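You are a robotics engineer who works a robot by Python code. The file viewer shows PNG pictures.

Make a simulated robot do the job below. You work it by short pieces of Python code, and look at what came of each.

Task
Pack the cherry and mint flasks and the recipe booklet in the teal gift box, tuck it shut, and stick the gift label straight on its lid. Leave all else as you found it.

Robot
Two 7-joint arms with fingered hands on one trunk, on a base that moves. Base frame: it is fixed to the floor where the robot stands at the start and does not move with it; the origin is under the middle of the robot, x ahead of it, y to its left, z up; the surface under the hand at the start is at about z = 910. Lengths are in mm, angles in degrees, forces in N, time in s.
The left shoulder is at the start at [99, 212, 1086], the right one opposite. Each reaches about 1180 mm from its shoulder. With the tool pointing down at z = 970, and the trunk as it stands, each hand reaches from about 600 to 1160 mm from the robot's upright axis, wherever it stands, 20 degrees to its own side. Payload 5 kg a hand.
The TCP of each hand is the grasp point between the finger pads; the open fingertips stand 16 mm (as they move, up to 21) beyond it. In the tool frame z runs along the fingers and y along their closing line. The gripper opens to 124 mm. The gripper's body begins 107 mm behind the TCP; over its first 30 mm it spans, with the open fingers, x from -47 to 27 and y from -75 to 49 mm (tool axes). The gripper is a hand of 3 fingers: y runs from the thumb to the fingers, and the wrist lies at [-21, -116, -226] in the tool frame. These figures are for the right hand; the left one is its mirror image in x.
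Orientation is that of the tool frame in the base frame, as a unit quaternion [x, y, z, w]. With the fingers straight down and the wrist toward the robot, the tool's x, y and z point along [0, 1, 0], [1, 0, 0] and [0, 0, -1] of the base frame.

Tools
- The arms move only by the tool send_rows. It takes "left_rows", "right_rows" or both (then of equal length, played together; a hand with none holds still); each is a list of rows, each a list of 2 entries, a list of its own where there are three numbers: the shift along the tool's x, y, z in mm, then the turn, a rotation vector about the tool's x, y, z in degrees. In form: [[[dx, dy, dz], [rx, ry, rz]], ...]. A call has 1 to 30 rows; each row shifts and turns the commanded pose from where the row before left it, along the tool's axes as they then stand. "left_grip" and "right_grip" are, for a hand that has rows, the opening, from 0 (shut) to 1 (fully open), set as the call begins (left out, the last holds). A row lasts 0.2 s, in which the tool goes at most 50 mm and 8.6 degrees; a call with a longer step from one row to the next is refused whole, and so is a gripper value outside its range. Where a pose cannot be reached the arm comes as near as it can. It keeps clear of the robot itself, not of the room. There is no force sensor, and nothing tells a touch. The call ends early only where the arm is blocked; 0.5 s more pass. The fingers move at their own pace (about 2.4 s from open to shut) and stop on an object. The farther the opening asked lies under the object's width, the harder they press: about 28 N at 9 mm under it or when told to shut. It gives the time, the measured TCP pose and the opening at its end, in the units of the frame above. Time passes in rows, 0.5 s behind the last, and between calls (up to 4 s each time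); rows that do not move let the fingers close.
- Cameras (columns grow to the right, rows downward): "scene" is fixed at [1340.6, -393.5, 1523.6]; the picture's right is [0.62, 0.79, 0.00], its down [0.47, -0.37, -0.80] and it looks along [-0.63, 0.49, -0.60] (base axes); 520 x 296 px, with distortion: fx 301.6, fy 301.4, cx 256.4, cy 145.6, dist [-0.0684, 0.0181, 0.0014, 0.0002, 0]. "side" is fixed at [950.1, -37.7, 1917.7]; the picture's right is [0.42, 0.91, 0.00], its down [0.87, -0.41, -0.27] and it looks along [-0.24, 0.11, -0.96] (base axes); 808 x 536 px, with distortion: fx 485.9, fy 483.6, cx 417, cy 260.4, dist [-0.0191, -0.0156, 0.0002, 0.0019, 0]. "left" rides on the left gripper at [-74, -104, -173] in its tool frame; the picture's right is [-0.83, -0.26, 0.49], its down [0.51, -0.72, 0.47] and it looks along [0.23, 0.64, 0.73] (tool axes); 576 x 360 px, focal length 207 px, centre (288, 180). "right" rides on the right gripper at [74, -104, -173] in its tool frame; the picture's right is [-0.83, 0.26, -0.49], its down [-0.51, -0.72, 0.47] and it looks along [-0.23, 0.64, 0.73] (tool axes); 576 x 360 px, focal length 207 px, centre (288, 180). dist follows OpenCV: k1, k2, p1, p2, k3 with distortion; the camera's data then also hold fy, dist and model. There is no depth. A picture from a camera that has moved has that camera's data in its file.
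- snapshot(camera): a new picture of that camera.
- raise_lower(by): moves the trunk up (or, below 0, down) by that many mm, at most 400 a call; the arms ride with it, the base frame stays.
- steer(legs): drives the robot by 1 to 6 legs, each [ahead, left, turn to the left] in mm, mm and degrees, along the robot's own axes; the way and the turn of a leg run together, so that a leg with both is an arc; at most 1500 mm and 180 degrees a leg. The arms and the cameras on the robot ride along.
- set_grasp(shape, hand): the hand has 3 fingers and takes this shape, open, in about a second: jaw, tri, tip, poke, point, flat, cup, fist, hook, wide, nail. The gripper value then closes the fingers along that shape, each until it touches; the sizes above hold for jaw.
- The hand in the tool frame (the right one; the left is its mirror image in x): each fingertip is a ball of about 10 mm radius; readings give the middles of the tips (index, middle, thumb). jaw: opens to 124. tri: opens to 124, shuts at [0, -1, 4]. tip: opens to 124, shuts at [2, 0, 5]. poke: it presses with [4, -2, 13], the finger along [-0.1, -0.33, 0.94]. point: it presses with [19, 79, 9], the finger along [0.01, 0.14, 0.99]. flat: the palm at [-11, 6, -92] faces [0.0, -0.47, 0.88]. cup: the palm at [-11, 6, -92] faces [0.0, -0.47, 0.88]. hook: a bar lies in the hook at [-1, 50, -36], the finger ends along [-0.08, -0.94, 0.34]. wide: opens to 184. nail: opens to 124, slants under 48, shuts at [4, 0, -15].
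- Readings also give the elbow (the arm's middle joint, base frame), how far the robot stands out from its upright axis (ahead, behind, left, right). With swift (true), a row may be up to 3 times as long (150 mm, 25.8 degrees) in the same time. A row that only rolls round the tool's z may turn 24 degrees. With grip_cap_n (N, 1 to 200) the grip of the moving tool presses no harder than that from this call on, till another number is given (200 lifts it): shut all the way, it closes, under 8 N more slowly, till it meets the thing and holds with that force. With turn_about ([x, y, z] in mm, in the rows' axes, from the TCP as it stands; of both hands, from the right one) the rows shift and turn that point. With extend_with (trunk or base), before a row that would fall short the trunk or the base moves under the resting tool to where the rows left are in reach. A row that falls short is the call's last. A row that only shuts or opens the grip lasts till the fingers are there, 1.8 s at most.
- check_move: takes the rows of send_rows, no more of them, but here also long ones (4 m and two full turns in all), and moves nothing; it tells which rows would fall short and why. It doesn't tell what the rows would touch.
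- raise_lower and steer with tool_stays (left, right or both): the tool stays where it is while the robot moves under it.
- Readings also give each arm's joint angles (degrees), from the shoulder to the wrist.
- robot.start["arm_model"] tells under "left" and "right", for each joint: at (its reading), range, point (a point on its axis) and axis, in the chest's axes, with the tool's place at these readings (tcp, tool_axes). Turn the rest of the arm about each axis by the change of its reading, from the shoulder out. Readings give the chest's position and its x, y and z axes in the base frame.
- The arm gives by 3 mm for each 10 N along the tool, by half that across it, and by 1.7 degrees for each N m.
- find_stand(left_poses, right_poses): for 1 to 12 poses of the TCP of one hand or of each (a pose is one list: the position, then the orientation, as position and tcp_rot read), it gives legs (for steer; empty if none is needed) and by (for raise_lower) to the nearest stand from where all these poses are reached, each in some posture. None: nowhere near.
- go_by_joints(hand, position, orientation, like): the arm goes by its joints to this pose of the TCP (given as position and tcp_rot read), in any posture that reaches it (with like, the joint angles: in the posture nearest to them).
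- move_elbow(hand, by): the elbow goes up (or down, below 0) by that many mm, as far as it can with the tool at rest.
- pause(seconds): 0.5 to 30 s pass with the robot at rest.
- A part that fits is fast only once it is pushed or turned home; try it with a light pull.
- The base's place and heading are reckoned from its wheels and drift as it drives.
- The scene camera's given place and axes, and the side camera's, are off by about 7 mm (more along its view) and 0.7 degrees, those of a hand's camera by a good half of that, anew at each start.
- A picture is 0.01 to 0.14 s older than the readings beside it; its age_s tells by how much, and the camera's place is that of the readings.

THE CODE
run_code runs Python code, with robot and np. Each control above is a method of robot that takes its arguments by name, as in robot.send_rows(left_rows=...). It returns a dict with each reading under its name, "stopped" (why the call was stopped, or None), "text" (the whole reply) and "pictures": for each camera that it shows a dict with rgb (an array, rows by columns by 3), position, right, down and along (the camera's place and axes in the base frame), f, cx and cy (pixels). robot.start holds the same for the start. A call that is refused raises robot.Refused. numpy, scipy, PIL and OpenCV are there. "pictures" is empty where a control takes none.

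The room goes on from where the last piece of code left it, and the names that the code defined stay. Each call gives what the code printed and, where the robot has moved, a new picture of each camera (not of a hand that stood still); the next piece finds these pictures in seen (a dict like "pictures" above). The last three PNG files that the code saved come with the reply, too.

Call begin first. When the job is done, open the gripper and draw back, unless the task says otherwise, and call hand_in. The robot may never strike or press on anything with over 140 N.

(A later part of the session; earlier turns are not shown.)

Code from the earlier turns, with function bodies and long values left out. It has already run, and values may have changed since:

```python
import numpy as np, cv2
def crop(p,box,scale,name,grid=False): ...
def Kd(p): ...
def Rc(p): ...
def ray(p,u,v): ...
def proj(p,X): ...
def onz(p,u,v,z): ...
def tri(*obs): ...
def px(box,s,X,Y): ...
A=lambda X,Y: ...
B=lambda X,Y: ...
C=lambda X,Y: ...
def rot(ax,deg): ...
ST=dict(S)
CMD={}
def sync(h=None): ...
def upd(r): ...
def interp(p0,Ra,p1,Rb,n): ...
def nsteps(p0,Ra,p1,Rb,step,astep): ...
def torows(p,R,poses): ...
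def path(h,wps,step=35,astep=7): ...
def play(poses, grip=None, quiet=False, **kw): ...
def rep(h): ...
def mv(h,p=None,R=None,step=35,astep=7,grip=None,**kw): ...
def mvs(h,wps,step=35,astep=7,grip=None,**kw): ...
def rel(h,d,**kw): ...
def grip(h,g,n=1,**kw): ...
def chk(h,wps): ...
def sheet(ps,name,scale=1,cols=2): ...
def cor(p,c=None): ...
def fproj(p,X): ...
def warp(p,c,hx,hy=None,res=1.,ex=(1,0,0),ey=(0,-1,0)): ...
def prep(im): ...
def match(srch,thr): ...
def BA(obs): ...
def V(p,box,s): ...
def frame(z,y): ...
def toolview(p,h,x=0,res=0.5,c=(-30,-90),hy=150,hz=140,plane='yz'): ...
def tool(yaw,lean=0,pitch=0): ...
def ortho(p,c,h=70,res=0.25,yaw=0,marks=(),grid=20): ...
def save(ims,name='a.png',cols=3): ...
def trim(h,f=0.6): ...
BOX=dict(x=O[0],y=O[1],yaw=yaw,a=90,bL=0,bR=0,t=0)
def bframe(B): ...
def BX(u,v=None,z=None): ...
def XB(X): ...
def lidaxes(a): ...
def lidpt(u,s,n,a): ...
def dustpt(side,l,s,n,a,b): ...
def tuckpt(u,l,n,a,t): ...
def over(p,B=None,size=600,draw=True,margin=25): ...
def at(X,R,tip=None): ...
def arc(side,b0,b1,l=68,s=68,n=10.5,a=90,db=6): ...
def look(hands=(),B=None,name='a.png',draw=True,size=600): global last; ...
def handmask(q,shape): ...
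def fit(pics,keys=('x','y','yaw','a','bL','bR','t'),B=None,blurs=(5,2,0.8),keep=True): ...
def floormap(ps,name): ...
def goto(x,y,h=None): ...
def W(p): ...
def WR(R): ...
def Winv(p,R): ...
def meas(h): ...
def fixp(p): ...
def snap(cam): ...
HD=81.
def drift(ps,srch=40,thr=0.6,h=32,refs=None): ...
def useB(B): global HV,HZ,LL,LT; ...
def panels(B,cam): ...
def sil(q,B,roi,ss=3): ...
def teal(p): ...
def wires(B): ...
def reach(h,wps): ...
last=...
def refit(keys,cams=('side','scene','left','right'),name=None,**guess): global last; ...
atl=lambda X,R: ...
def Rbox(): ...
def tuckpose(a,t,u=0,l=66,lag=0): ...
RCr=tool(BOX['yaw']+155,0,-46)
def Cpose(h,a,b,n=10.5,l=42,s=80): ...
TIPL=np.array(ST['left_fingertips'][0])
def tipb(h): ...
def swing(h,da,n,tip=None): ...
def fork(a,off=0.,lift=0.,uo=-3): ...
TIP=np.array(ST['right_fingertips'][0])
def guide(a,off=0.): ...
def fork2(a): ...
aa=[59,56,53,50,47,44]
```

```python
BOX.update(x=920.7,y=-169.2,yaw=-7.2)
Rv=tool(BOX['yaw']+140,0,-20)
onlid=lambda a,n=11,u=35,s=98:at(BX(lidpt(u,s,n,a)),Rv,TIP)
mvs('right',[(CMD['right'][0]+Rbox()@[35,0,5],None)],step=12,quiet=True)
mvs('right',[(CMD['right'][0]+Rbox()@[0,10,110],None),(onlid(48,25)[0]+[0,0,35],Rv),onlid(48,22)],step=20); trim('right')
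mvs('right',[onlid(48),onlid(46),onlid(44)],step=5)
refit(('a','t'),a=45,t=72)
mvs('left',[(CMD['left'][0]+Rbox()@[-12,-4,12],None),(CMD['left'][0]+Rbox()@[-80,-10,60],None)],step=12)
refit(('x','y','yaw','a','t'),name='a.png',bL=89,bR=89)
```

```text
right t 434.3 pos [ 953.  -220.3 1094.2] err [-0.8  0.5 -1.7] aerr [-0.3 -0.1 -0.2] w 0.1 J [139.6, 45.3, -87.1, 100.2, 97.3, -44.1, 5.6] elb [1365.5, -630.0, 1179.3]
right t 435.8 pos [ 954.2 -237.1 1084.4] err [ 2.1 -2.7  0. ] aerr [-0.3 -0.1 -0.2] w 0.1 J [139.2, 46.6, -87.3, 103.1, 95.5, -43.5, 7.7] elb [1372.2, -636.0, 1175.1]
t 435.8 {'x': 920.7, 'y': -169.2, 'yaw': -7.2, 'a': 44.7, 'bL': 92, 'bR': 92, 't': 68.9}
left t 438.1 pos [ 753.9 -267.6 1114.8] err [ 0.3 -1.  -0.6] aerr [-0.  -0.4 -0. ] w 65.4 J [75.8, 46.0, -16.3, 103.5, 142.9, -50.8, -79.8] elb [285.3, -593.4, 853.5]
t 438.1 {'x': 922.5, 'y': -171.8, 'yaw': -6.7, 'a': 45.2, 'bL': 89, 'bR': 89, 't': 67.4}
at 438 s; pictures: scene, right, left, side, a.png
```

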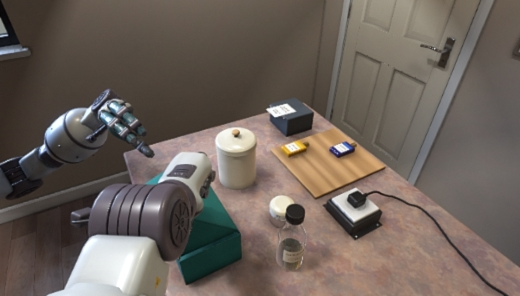

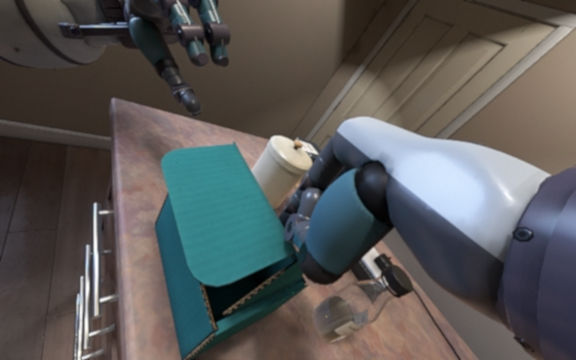

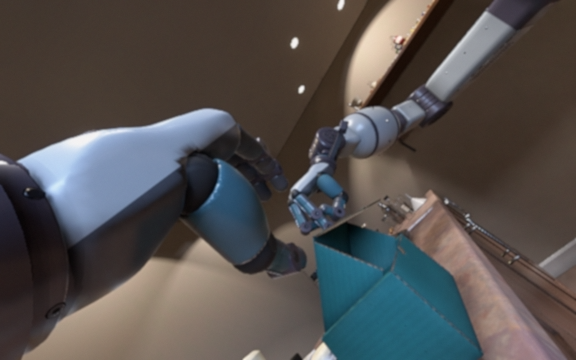

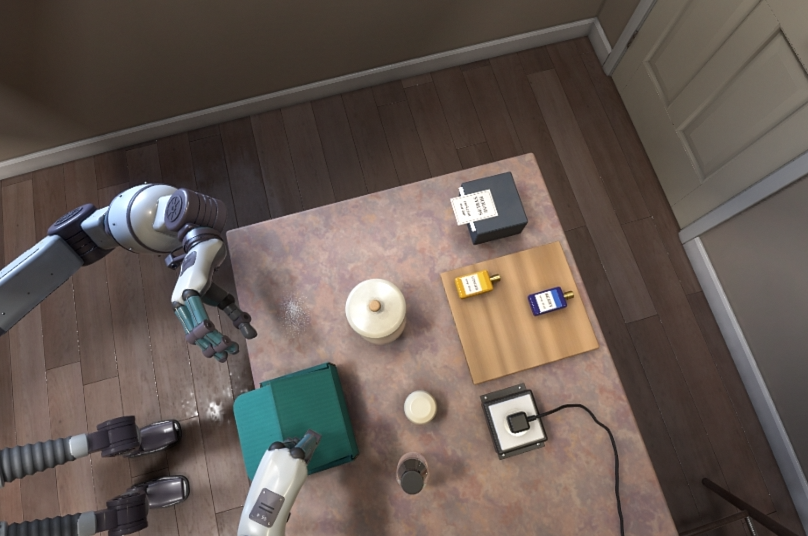

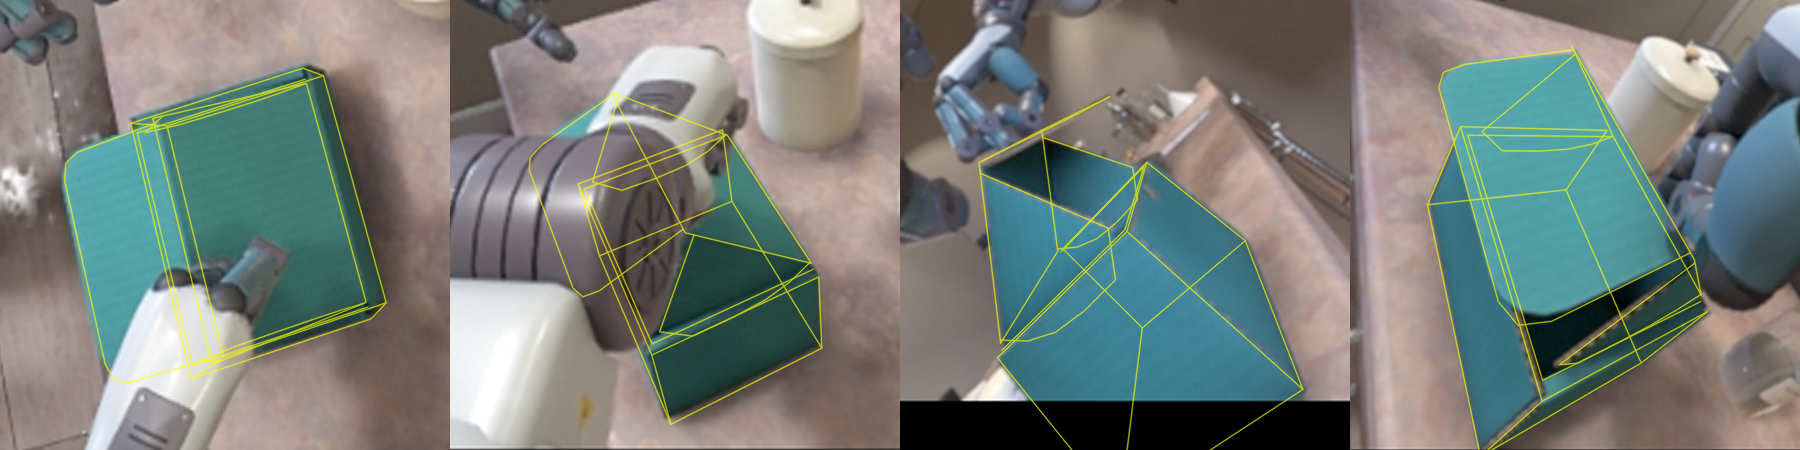

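```python
BOX.update(x=921.5,y=-170.5,yaw=-7.1)
mvs('right',[onlid(a) for a in range(41,22,-3)],step=8)
refit(('x','y','yaw','a','t'),name='a.png',a=24)
mvs('right',[onlid(a) for a in range(26,57,4)],step=10)
refit(('x','y','yaw','a','t'),name='b.png',a=48)
```

```text
right t 439.9 pos [ 951.  -260.  1057.3] err [ 0.8 -1.5  0.5] aerr [-0.4 -0.  -0.2] w 0.1 J [137.5, 49.0, -88.5, 108.2, 91.3, -41.3, 11.5] elb [1387.0, -651.8, 1167.6]
t 439.9 {'x': 923.6, 'y': -174.6, 'yaw': -7.9, 'a': 25.3, 'bL': 89, 'bR': 89, 't': 65.9}
right t 441.9 pos [ 956.9 -227.7 1093.9] err [ 0.8 -1.6 -0.2] aerr [-0.5 -0.1 -0.1] w 0.1 J [137.8, 45.9, -86.2, 101.1, 96.4, -44.2, 5.8] elb [1369.8, -636.4, 1181.4]
t 441.9 {'x': 925.2, 'y': -174.8, 'yaw': -8.3, 'a': 45.5, 'bL': 89, 'bR': 89, 't': 66.7}
at 442 s; pictures: scene, right, side, a.png, b.png
```

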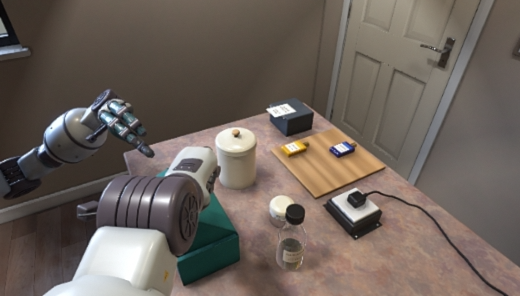

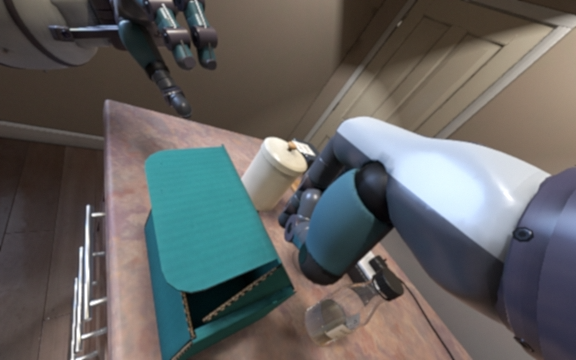

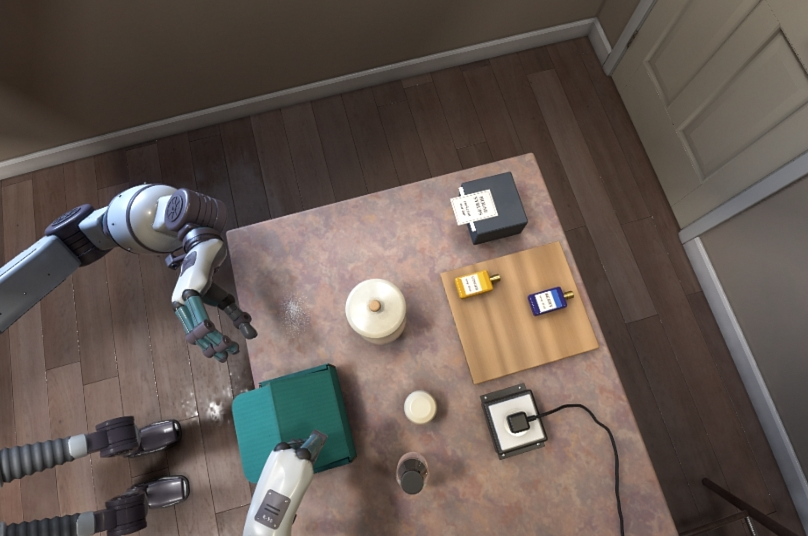

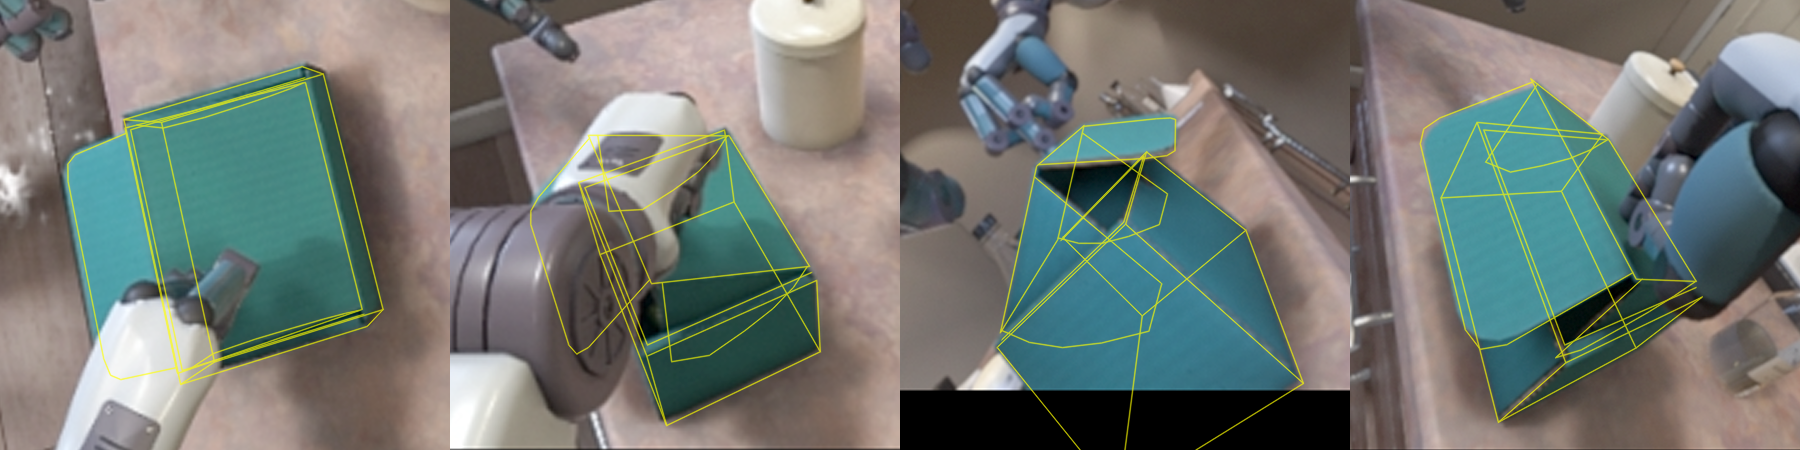

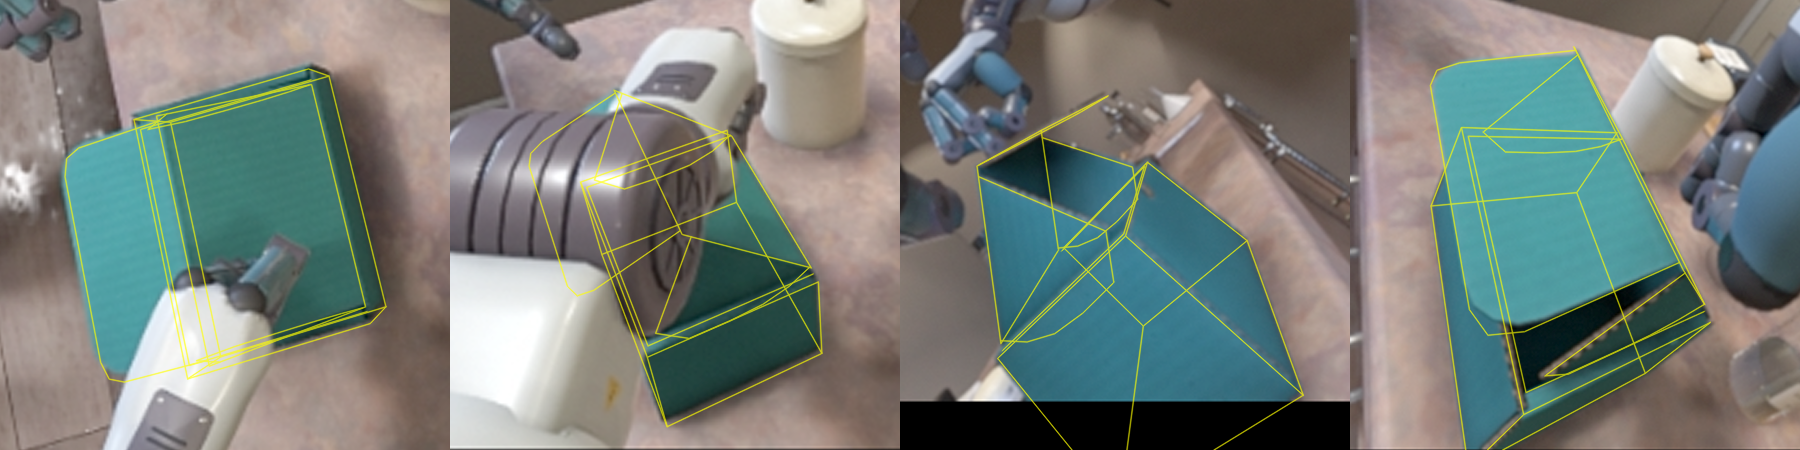

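```python
mvs('right',[(CMD['right'][0]+[0,0,70],None),(BX(190,-190,250),tool(HD+40,0,-10))],step=25)
upd(robot.set_grasp(shape='jaw',hand='right')); upd(robot.pause(seconds=2.5)); print(ST['right_fingertips'])
mv('left',BX(-230,-120,170),tool(BOX['yaw']+25,0,-46))
refit(('x','y','yaw','a','t','LT'),name='a.png'); print(BOX)
save([over(q,size=800,draw=False) for q in last[2:]],'b.png',2)
```

```text
right t 444.7 pos [1086.8 -390.2 1161.8] err [1.  0.  1.8] aerr [0.2 0.1 0.1] w 0.1 J [151.0, 64.1, -84.2, 116.0, 100.6, -64.5, 16.5] elb [1446.1, -774.8, 1199.5]
[[7.7, 65.9, 4.8], [-15.5, 73.0, 5.4], [1.0, -72.3, 2.4]]
left t 450.1 pos [ 681.5 -262.2 1077.6] err [ 1.2 -1.9 -2.4] aerr [ 0.  -0.7 -0.2] w 65.4 J [84.0, 66.6, -30.2, 107.8, 131.7, -43.9, -45.8] elb [181.6, -653.1, 976.1]
t 450.1 {'x': 923.1, 'y': -174.3, 'yaw': -8.7, 'a': 44.7, 'bL': 89, 'bR': 89, 't': 65.3}
{'x': 923.1, 'y': -174.3, 'yaw': -8.7, 'a': 44.7, 'bL': 89, 'bR': 89, 't': 65.3, 'H': 93.0, 'D': 127.5, 'HZ': 96.0, 'HV': 0.0, 'LL': 123.5, 'LT': 77.9}
at 452 s; pictures: scene, right, left, side, a.png, b.png
```

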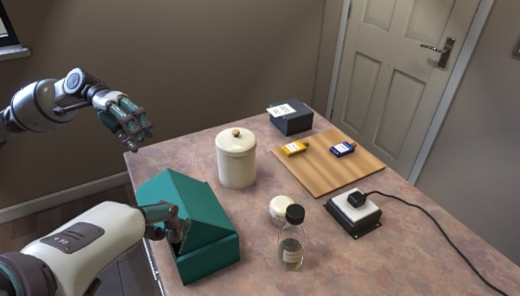

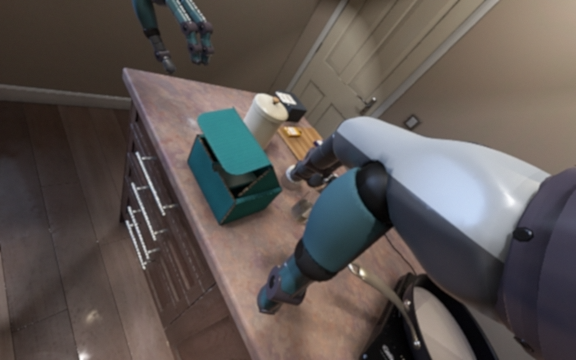

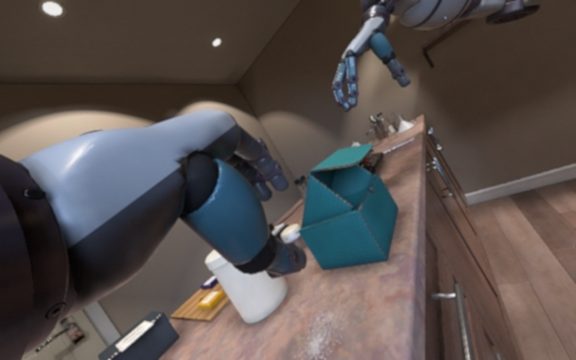

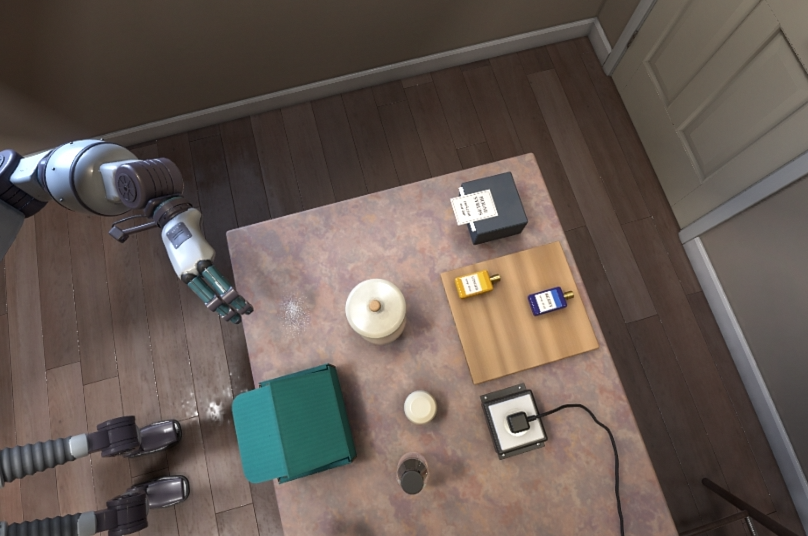

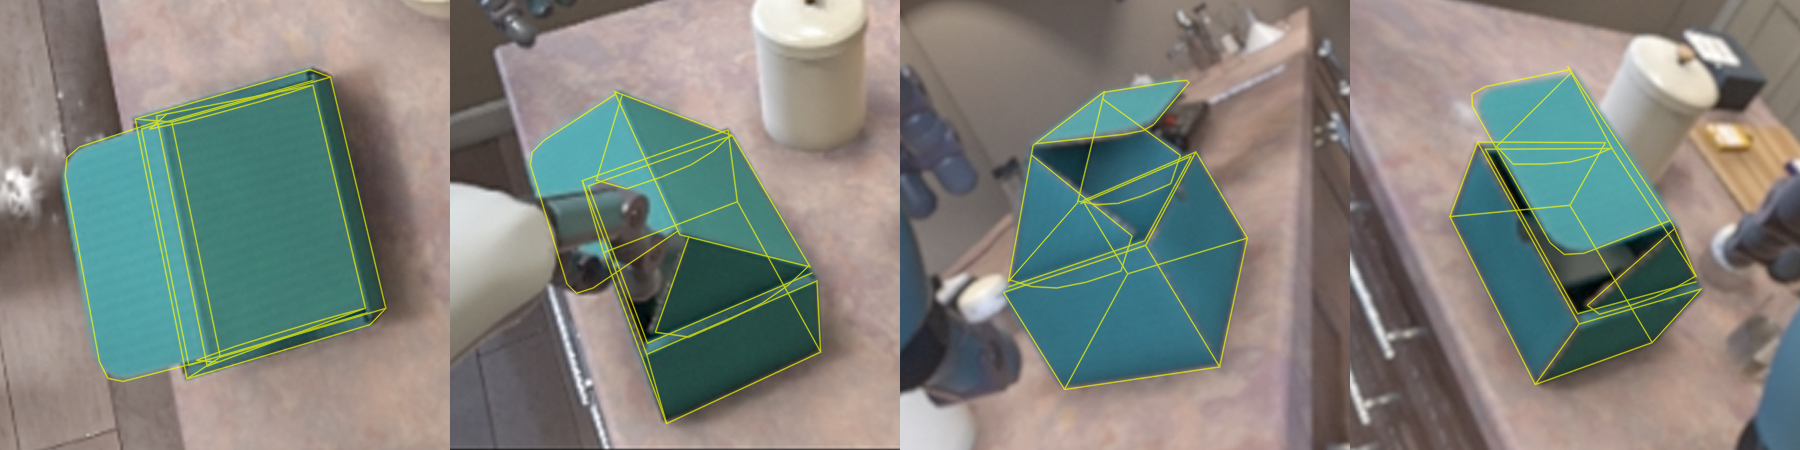

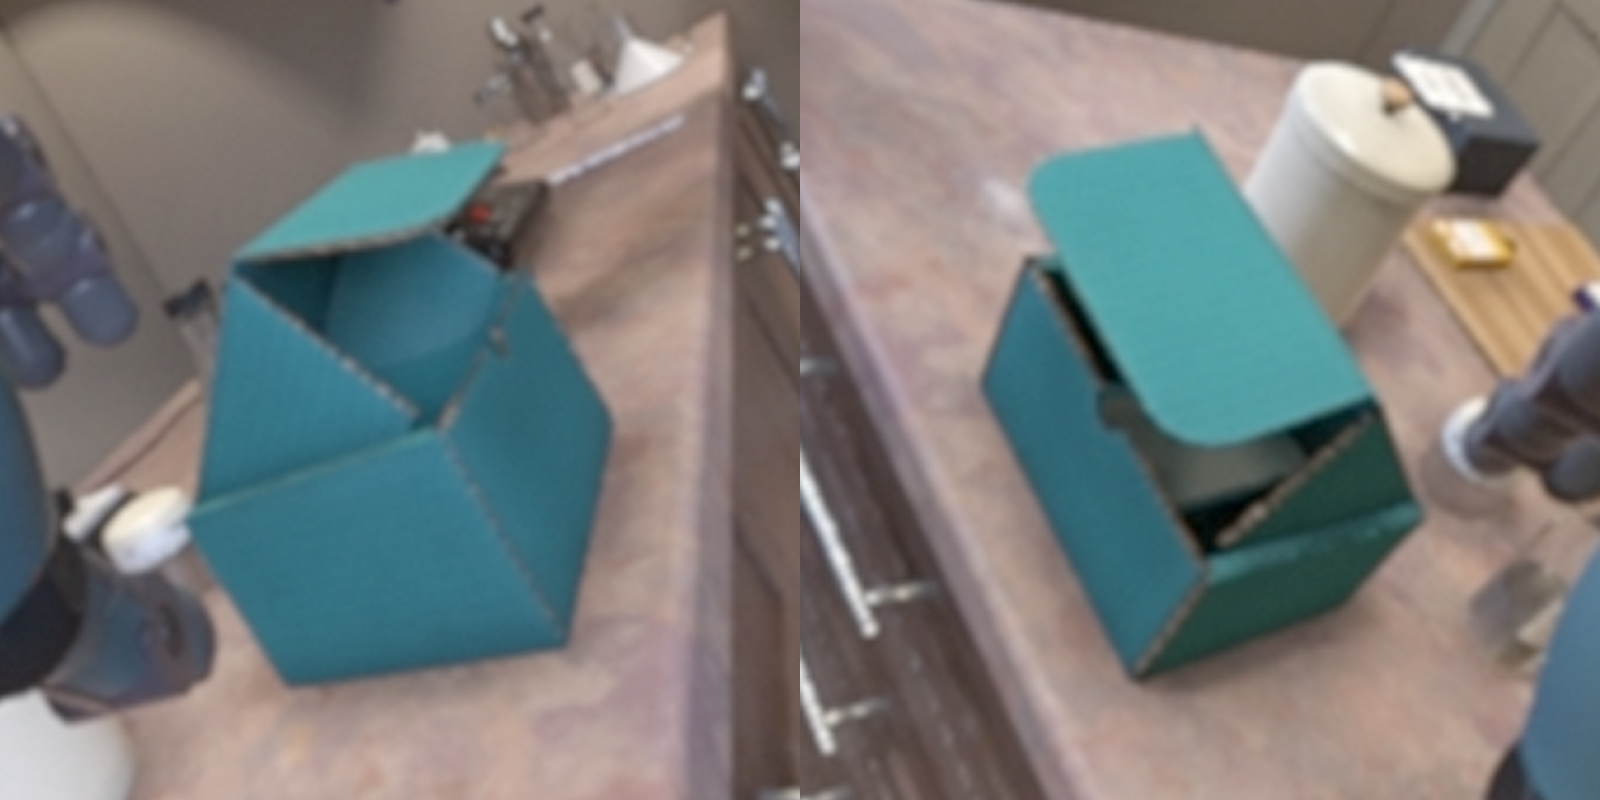

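```python
BOX.update(LT=78.5); useB(BOX)
DD=67.
def pinch(a,t,gap=0.,lift=0.,u=0,l=48):
    T=tuckpt(u,l,11.5,a,t); e,m=lidaxes(a); q=lidpt(u,0,11+gap,a)
    w=T-q; al=w@e; pe=w@m; s=al-np.sqrt(DD**2-pe**2); Fp=q+s*e
    y=(Fp-T)/DD; R=Rbox()@frame(np.array([0,y[2],-y[1]]),y)
    return BX((T+Fp)/2)-R@np.array([0,0,4.5+lift]),R
for a,t in((44.7,65),(44,90),(44,114),(30,112)):
    p_,R_=pinch(a,t); print(a,t,XB(p_),R_[:,2],'wrist',XB(p_+R_@[-21,-116,-226]))
wps=[(BX(20,-120,270),pinch(44.7,65)[1]),pinch(44.7,65,3,30)]
if reach('right',wps+[pinch(44,90),pinch(44,114),pinch(30,112)]):
    mvs('right',wps,grip=0.38,step=25); grip('right',0.38,n=2,quiet=True); trim('right'); print(ST['right_fingertips'])
    mv('right',*pinch(44.7,65,3,4),step=8); trim('right',.4)
    mvs('right',[pinch(44.5,t,3) for t in range(66,91,4)],astep=4)
    refit(('x','y','yaw','a','t'),name='a.png',t=90)
```

```text
44.7 65 [  -0.  -103.6  183.3] [ 0.   0.1 -1. ] wrist [  21.  -231.7  402.7]
44 90 [ -0.  -99.9 169.7] [ 0.   0.3 -1. ] wrist [  21.  -279.2  349.7]
44 114 [  0.  -85.8 155.6] [ 0.   0.3 -0.9] wrist [  21.  -268.   332.5]
30 112 [  0.  -99.5 133.9] [ 0.1  0.5 -0.8] wrist [  21.  -320.3  259.5]
right t 457.2 pos [ 906.5 -280.6 1125.1] err [-0.3  0.3 -0.3] aerr [-0.2 -0.3 -0.2] w 47.1 J [151.3, 31.6, -89.5, 108.1, 72.2, -85.8, 76.2] elb [1276.4, -584.3, 1274.0]
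[[7.5, 33.4, 4.9], [-15.1, 33.2, 4.1], [1.0, -33.8, 4.7]]
right t 459.0 pos [ 909.3 -277.9 1100.8] err [ 2.  -0.2  1.2] aerr [-0.1 -0.3 -0.2] w 47.1 J [149.5, 32.1, -90.1, 109.5, 70.1, -85.1, 77.3] elb [1278.5, -581.9, 1257.3]
right t 460.9 pos [ 907.7 -276.2 1083.6] err [-0.1 -2.2 -0.1] aerr [-0.3 -0.  -0.1] w 47.5 J [147.4, 34.2, -93.8, 119.8, 49.9, -84.0, 88.1] elb [1295.0, -586.1, 1243.1]
t 460.9 {'x': 924.6, 'y': -174.4, 'yaw': -8.4, 'a': 44.2, 'bL': 89, 'bR': 89, 't': 86.2}
at 461 s; pictures: scene, right, side, a.png
```

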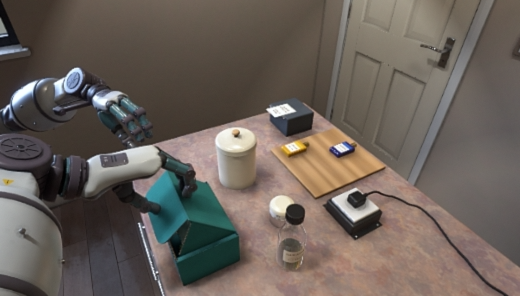

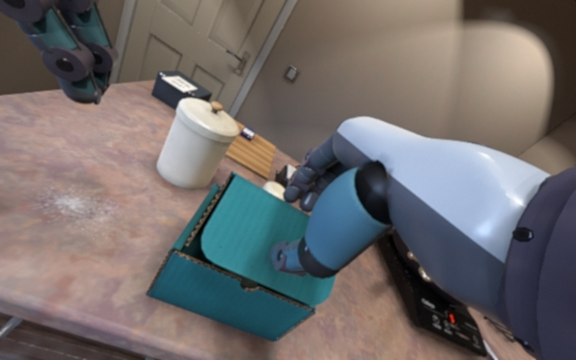

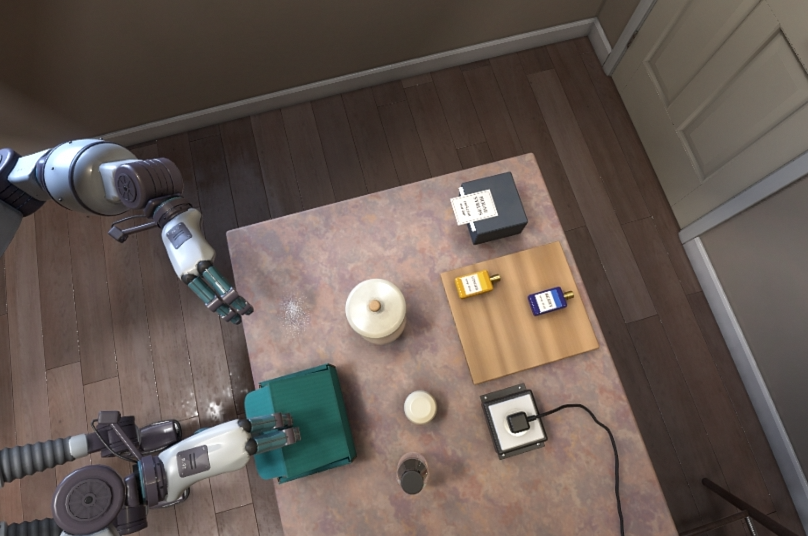

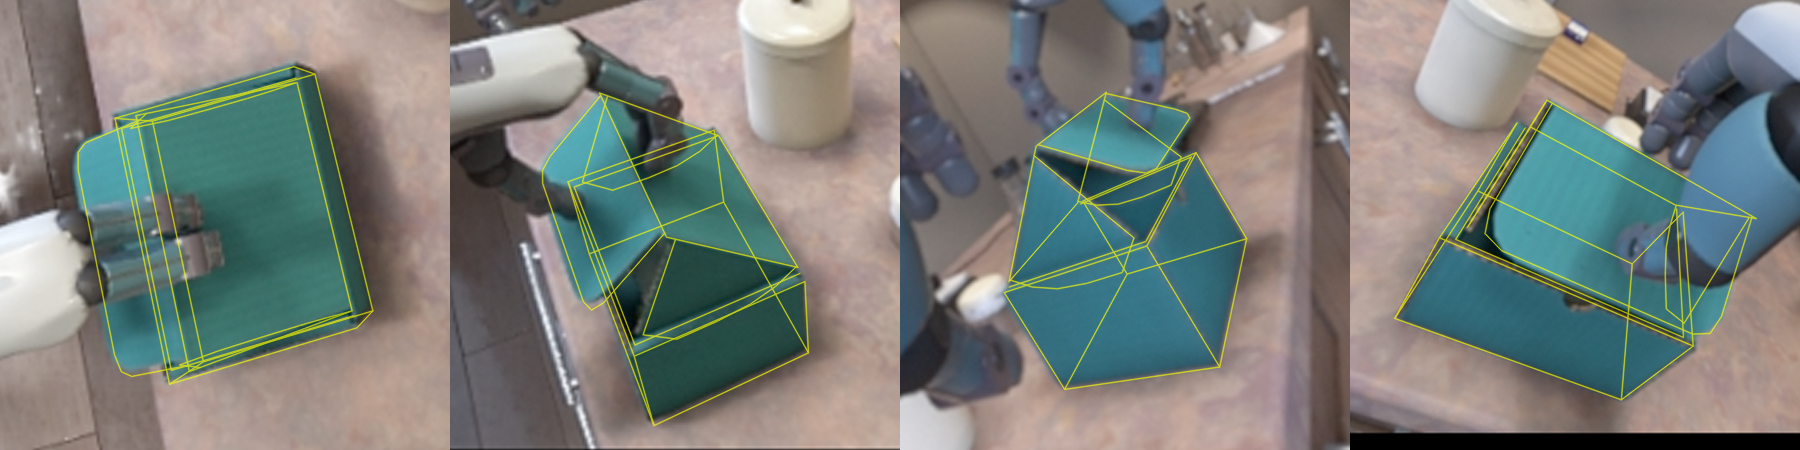

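```python
print(BOX)
rep('right'); rep('left')
```

```text
{'x': 924.6, 'y': -174.4, 'yaw': -8.4, 'a': 44.2, 'bL': 89, 'bR': 89, 't': 86.2, 'H': 93.0, 'D': 127.5, 'HZ': 96.0, 'HV': 0.0, 'LL': 123.5, 'LT': 78.5}
right t 460.9 pos [ 907.7 -276.2 1083.6] err [-0.1 -2.2 -0.1] aerr [-0.3 -0.  -0.1] w 47.5 J [147.4, 34.2, -93.8, 119.8, 49.9, -84.0, 88.1] elb [1295.0, -586.1, 1243.1]
left t 460.9 pos [ 680.6 -261.2 1077.6] err [ 0.3 -0.8 -2.4] aerr [-0.1 -0.3 -0.1] w 65.4 J [84.5, 66.8, -31.2, 107.6, 131.8, -43.9, -45.9] elb [184.2, -651.3, 979.8]
at 461 s; pictures: none, as the robot has not moved
```

```python
refit(('x','y','yaw','a','t'),name='a.png')
save([q['rgb'] for q in last[2:]],'b.png',2)
```

```text
t 460.9 {'x': 924.7, 'y': -174.4, 'yaw': -8.5, 'a': 44.1, 'bL': 89, 'bR': 89, 't': 86.2}
at 461 s; pictures: a.png, b.png
```

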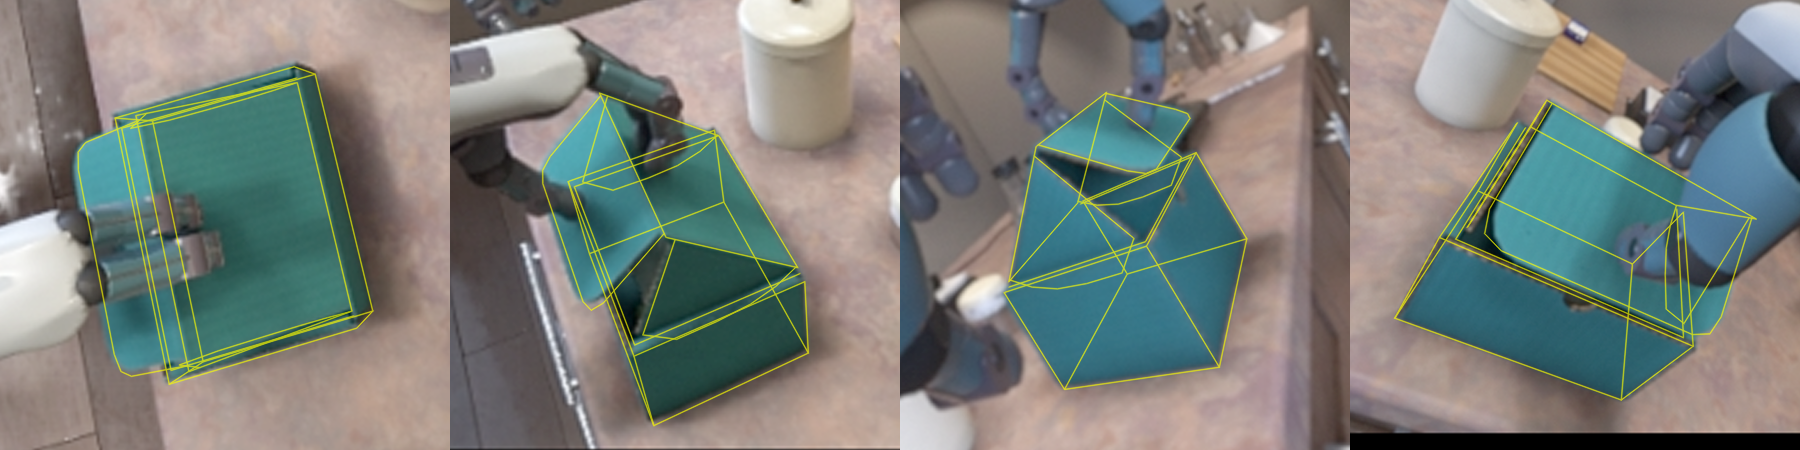

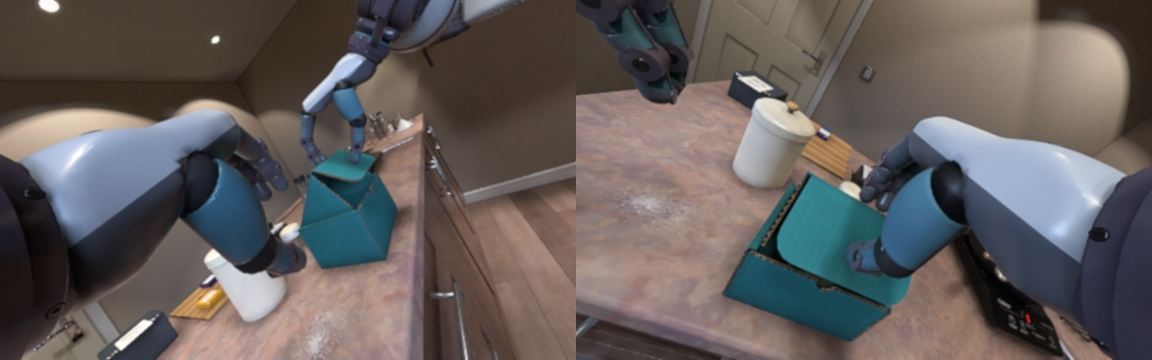

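```python
for a in (46,44,40,36,33,30,25,20,15,10,5,0):
    print(a,[ (t,tuple(np.round(tuckpt(0,78.5,0,a,t)[1:]).astype(int).tolist())) for t in (86,95,100,105,110,115,120)])
for t in (90,100,110,116,120):
    p,R=pinch(44,t,3); print(t,np.round(XB(p)),np.round(Rbox().T@R[:,2],2), np.round(tuckpt(0,48,11.5,44,t)))
print(DD)
```

```text
46 [(86, (-146, 134)), (95, (-137, 126)), (100, (-132, 121)), (105, (-126, 118)), (110, (-120, 114)), (115, (-114, 112)), (120, (-107, 109))]
44 [(86, (-147, 129)), (95, (-138, 121)), (100, (-133, 117)), (105, (-127, 113)), (110, (-121, 110)), (115, (-114, 108)), (120, (-108, 106))]
40 [(86, (-149, 119)), (95, (-140, 111)), (100, (-134, 107)), (105, (-128, 104)), (110, (-121, 102)), (115, (-115, 100)), (120, (-108, 98))]
36 [(86, (-150, 108)), (95, (-140, 101)), (100, (-134, 98)), (105, (-128, 95)), (110, (-122, 93)), (115, (-115, 92)), (120, (-108, 91))]
33 [(86, (-151, 101)), (95, (-140, 94)), (100, (-134, 91)), (105, (-128, 89)), (110, (-121, 87)), (115, (-115, 86)), (120, (-108, 85))]
30 [(86, (-151, 93)), (95, (-140, 87)), (100, (-134, 84)), (105, (-127, 82)), (110, (-121, 80)), (115, (-114, 80)), (120, (-107, 79))]
25 [(86, (-150, 80)), (95, (-139, 74)), (100, (-132, 72)), (105, (-126, 71)), (110, (-119, 70)), (115, (-112, 70)), (120, (-105, 70))]
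20 [(86, (-148, 67)), (95, (-136, 62)), (100, (-130, 61)), (105, (-123, 60)), (110, (-116, 60)), (115, (-109, 60)), (120, (-102, 61))]
15 [(86, (-145, 54)), (95, (-133, 51)), (100, (-126, 50)), (105, (-119, 49)), (110, (-112, 50)), (115, (-106, 51)), (120, (-99, 52))]
10 [(86, (-141, 41)), (95, (-128, 39)), (100, (-122, 39)), (105, (-115, 39)), (110, (-108, 40)), (115, (-101, 42)), (120, (-95, 44))]
5 [(86, (-135, 29)), (95, (-123, 28)), (100, (-116, 29)), (105, (-109, 29)), (110, (-103, 31)), (115, (-96, 33)), (120, (-90, 36))]
0 [(86, (-129, 18)), (95, (-117, 18)), (100, (-110, 19)), (105, (-103, 20)), (110, (-97, 22)), (115, (-90, 25)), (120, (-84, 28))]
90 [  -0. -102.  173.] [ 0.   0.4 -0.9] [   0. -130.  155.]
100 [ -0. -97. 168.] [ 0.   0.5 -0.9] [   0. -125.  148.]
110 [ -0. -91. 161.] [-0.   0.4 -0.9] [   0. -119.  143.]
116 [ -0. -86. 158.] [-0.   0.4 -0.9] [   0. -115.  140.]
120 [  0. -82. 155.] [ 0.   0.4 -0.9] [   0. -112.  138.]
67.0
at 461 s; pictures: none, as the robot has not moved
```

```python
mvs('right',[pinch(44.5,t,3) for t in (95,100,104,108)],step=4,astep=2)
refit(('x','y','yaw','a','t'),name='a.png',t=104)
```

```text
right t 462.2 pos [ 911.8 -266.7 1074. ] err [ 0.6 -1.6  0.5] aerr [-0.1  0.   0.1] w 47.3 J [146.7, 34.6, -95.7, 120.7, 44.8, -82.8, 89.9] elb [1300.7, -582.6, 1237.6]
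t 462.2 {'x': 926.0, 'y': -165.0, 'yaw': -7.3, 'a': 40.7, 'bL': 89, 'bR': 89, 't': 92.1}
at 462 s; pictures: scene, right, side, a.png
```

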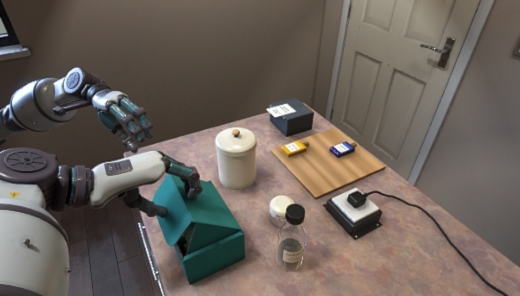

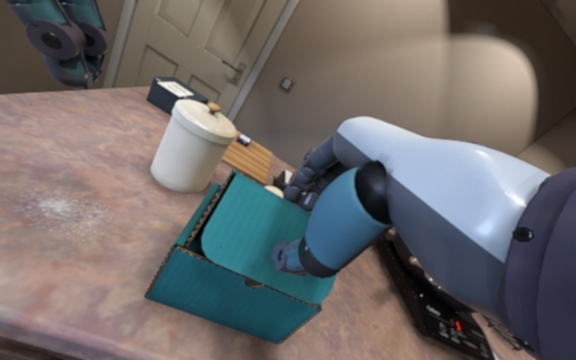

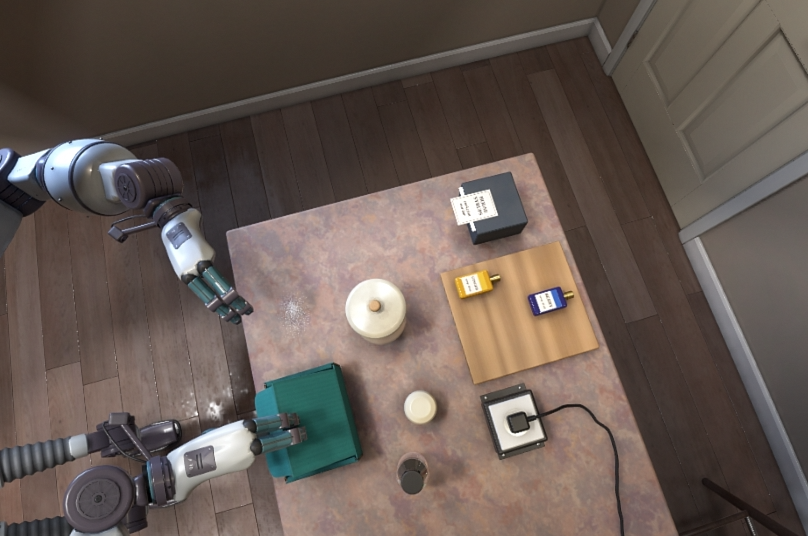

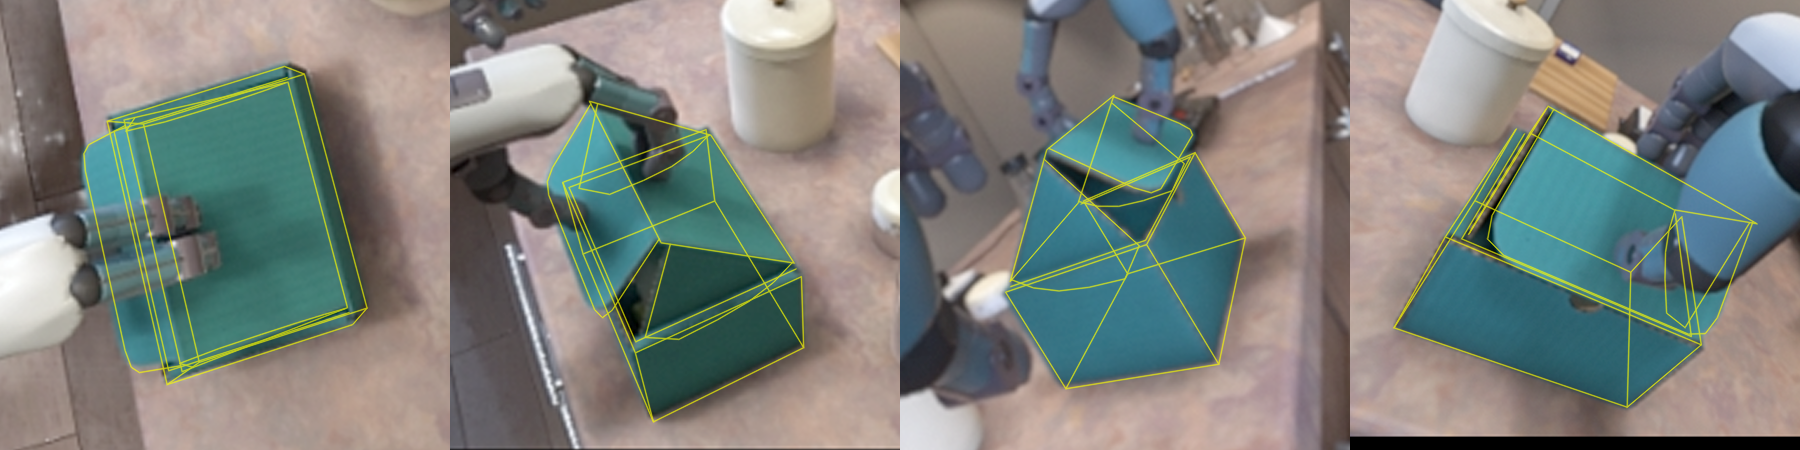

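```python
print(TIP,TIPL)
print(XB(np.array([784,-34,1085.])),XB(np.array([975,-35,950.])),XB(np.array([1075,-99,1075.])))
for yw,ln,pt in ((0,-10,0),(0,-10,-10),(10,-10,-10),(15,-10,-20),(0,0,0)):
    R=tool(BOX['yaw']+yw,ln,pt)
    print(yw,ln,pt,'z',np.round(Rbox().T@R[:,2],2),'wrist',np.round(XB(BX(-20,20,75)+R@np.array([21,-116,-226]))),'cam',np.round(XB(BX(-20,20,75)+R@np.array([-74,-104,-173]))))
    r=robot.check_move(left_rows=torows(*CMD['left'],[(BX(-200,-80,260),R),(BX(-20,30,240),R),(BX(-20,30,75),R)]))
    print(r['text'][:500])
```

```text
[4.4 1.  2.9] [-4.3  0.6  3.8]
[-157.5  111.9  175. ] [ 32.1 135.2  40. ] [139.4  84.4 165. ]
0 -10 0 z [-0.  -0.2 -1. ] wrist [-136.   80.  294.] cam [-124.  -23.  258.]
every row is in reach
left fingertips at the last pose, as now bent (base frame): [[912.0, -130.0, 983.0], [915.0, -106.0, 978.0], [827.0, -114.0, 981.0]]
0 -10 -10 z [ 0.2 -0.2 -1. ] wrist [-173.   76.  271.] cam [-152.  -26.  238.]
every row is in reach
left fingertips at the last pose, as now bent (base frame): [[912.0, -129.0, 990.0], [915.0, -105.0, 985.0], [829.0, -115.0, 974.0]]
10 -10 -10 z [ 0.2 -0.1 -1. ] wrist [-181.   48.  271.] cam [-142.  -49.  238.]
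every row is in reach
left fingertips at the last pose, as now bent (base frame): [[914.0, -122.0, 990.0], [912.0, -97.0, 985.0], [829.0, -122.0, 974.0]]
15 -10 -20 z [ 0.4 -0.1 -0.9] wrist [-213.   21.  241.] cam [-158.  -70.  213.]
every row is in reach
left fingertips at the last pose, as now bent (base frame): [[913.0, -117.0, 997.0], [909.0, -93.0, 992.0], [832.0, -127.0, 966.0]]
0 0 0 z [ 0.  0. -1.] wrist [-136.   41.  301.] cam [-124.  -54.  248.]
every row is in reach
left fingertips at the last pose, as now bent (base frame): [[912.0, -130.0, 981.0], [915.0, -105.0, 980.0], [828.0, -113.0, 981.0]]
at 462 s; pictures: scene, side
```

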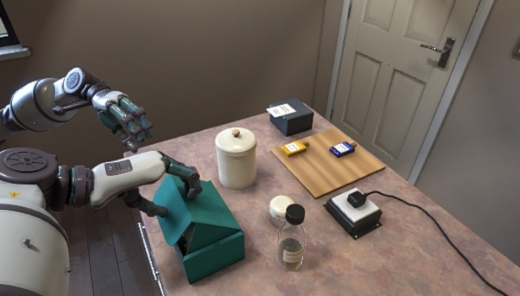

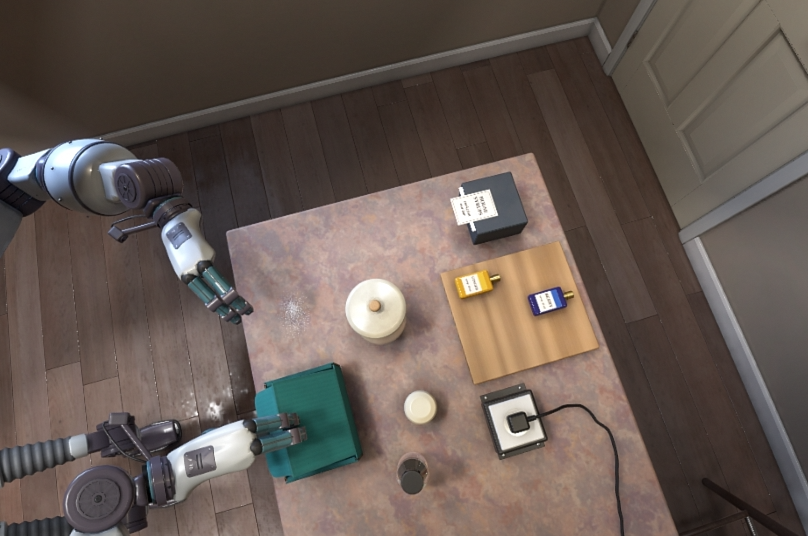

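```python
RF=tool(BOX['yaw']+6,-8,0)
mvs('left',[(BX(-230,-110,250),None),(BX(-190,10,260),RF),(BX(-15,45,240),RF)],step=30,astep=6)
refit(('x','y','yaw','a','t'),name='a.png')
```

```text
left t 466.7 pos [ 918.4 -118.5 1151.2] err [ 1.6 -0.1  1.2] aerr [-0.  -0.4 -0.3] w 65.4 J [136.5, 12.1, -61.7, 37.7, 106.7, -98.5, -44.4] elb [581.5, -411.2, 1185.4]
t 466.7 {'x': 926.7, 'y': -160.8, 'yaw': -7.7, 'a': 39.4, 'bL': 89, 'bR': 89, 't': 87.4}
at 467 s; pictures: scene, left, side, a.png
```

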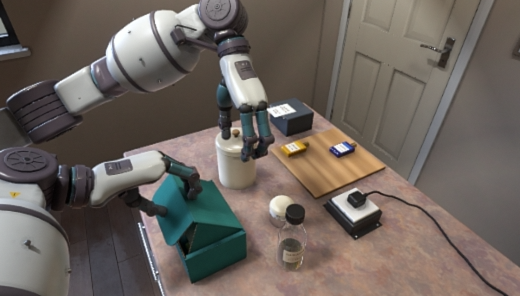

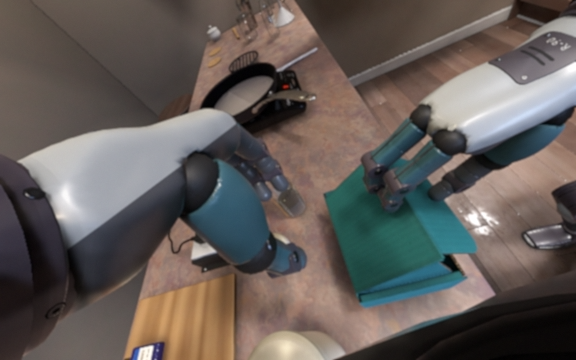

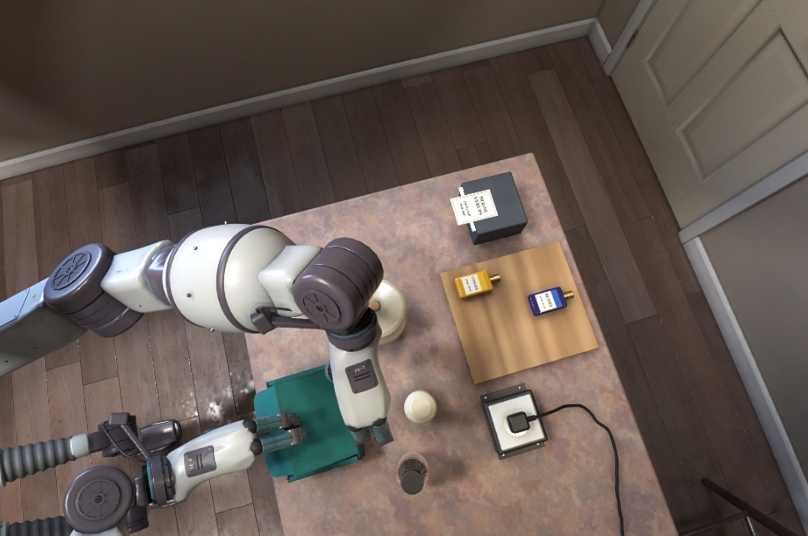

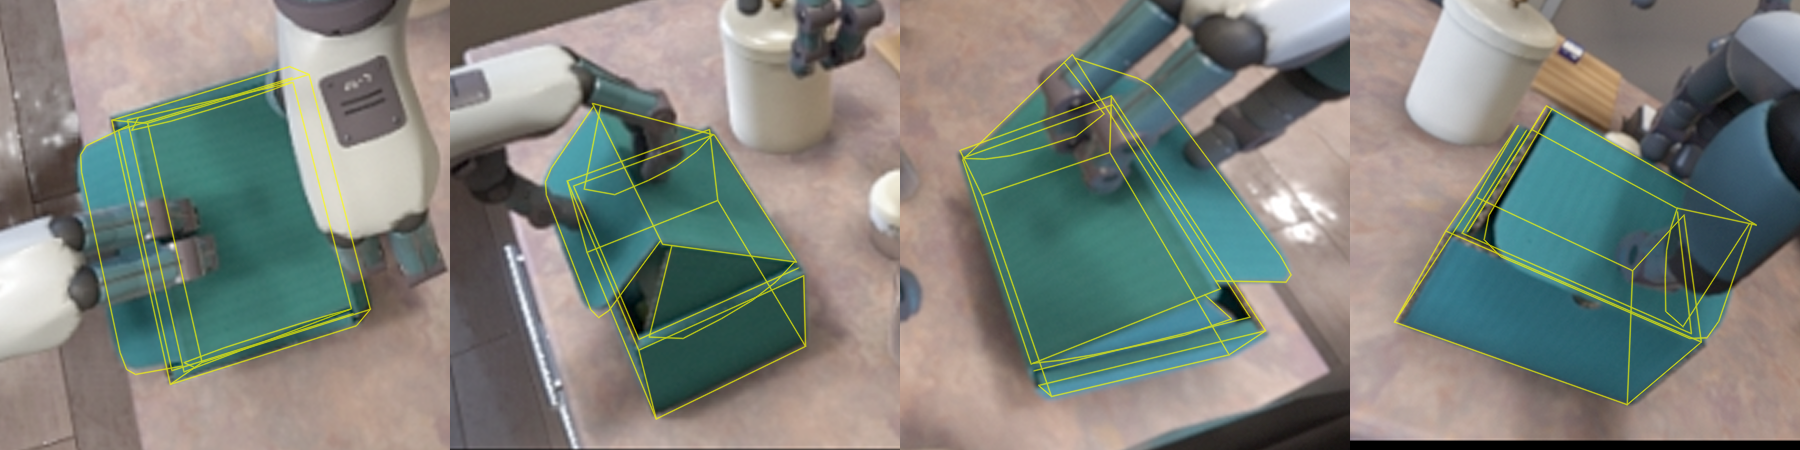

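```python
RF=tool(BOX['yaw']+6,-8,0)
mvs('left',[(BX(-15,36,200),RF),(BX(-15,32,140),RF)],step=20)
mvs('left',[(BX(-15,30,78),RF)],step=15)
print(ST['left'] if 'left' in ST else ST.keys())
refit(('x','y','yaw','a','t'),name='a.png')
```

```text
left t 469.0 pos [ 918.4 -128.8 1051.2] err [ 2.3 -1.8  1.2] aerr [ 0.1 -0.2 -0.2] w 65.4 J [126.7, 17.8, -61.3, 51.7, 104.6, -92.3, -41.8] elb [532.3, -403.1, 1109.6]
left t 470.6 pos [ 917.4 -129.8  988.4] err [ 1.6 -0.7  0.4] aerr [ 0.1 -0.2 -0.2] w 65.4 J [123.2, 19.9, -63.2, 55.9, 104.7, -88.5, -42.1] elb [515.1, -405.4, 1073.5]
dict_keys(['stopped', 'text', 'time', 'left_position', 'left_tcp_rot', 'left_grip_width', 'left_shape', 'left_fingertips', 'left_joint angles', 'left_elbow', 'right_position', 'right_tcp_rot', 'right_grip_width', 'right_shape', 'right_fingertips', 'right_joint angles', 'right_elbow', 'trunk travel left (down, up)', 'robot x, y, heading', 'stands out', 'chest position', 'chest axes', 'pictures', 'arm_model', "left joints allow a turn about the tool's z of", "right joints allow a turn about the tool's z of"])
t 470.6 {'x': 926.7, 'y': -161.0, 'yaw': -8.1, 'a': 37.3, 'bL': 89, 'bR': 89, 't': 84.5}
at 471 s; pictures: scene, left, side, a.png
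```

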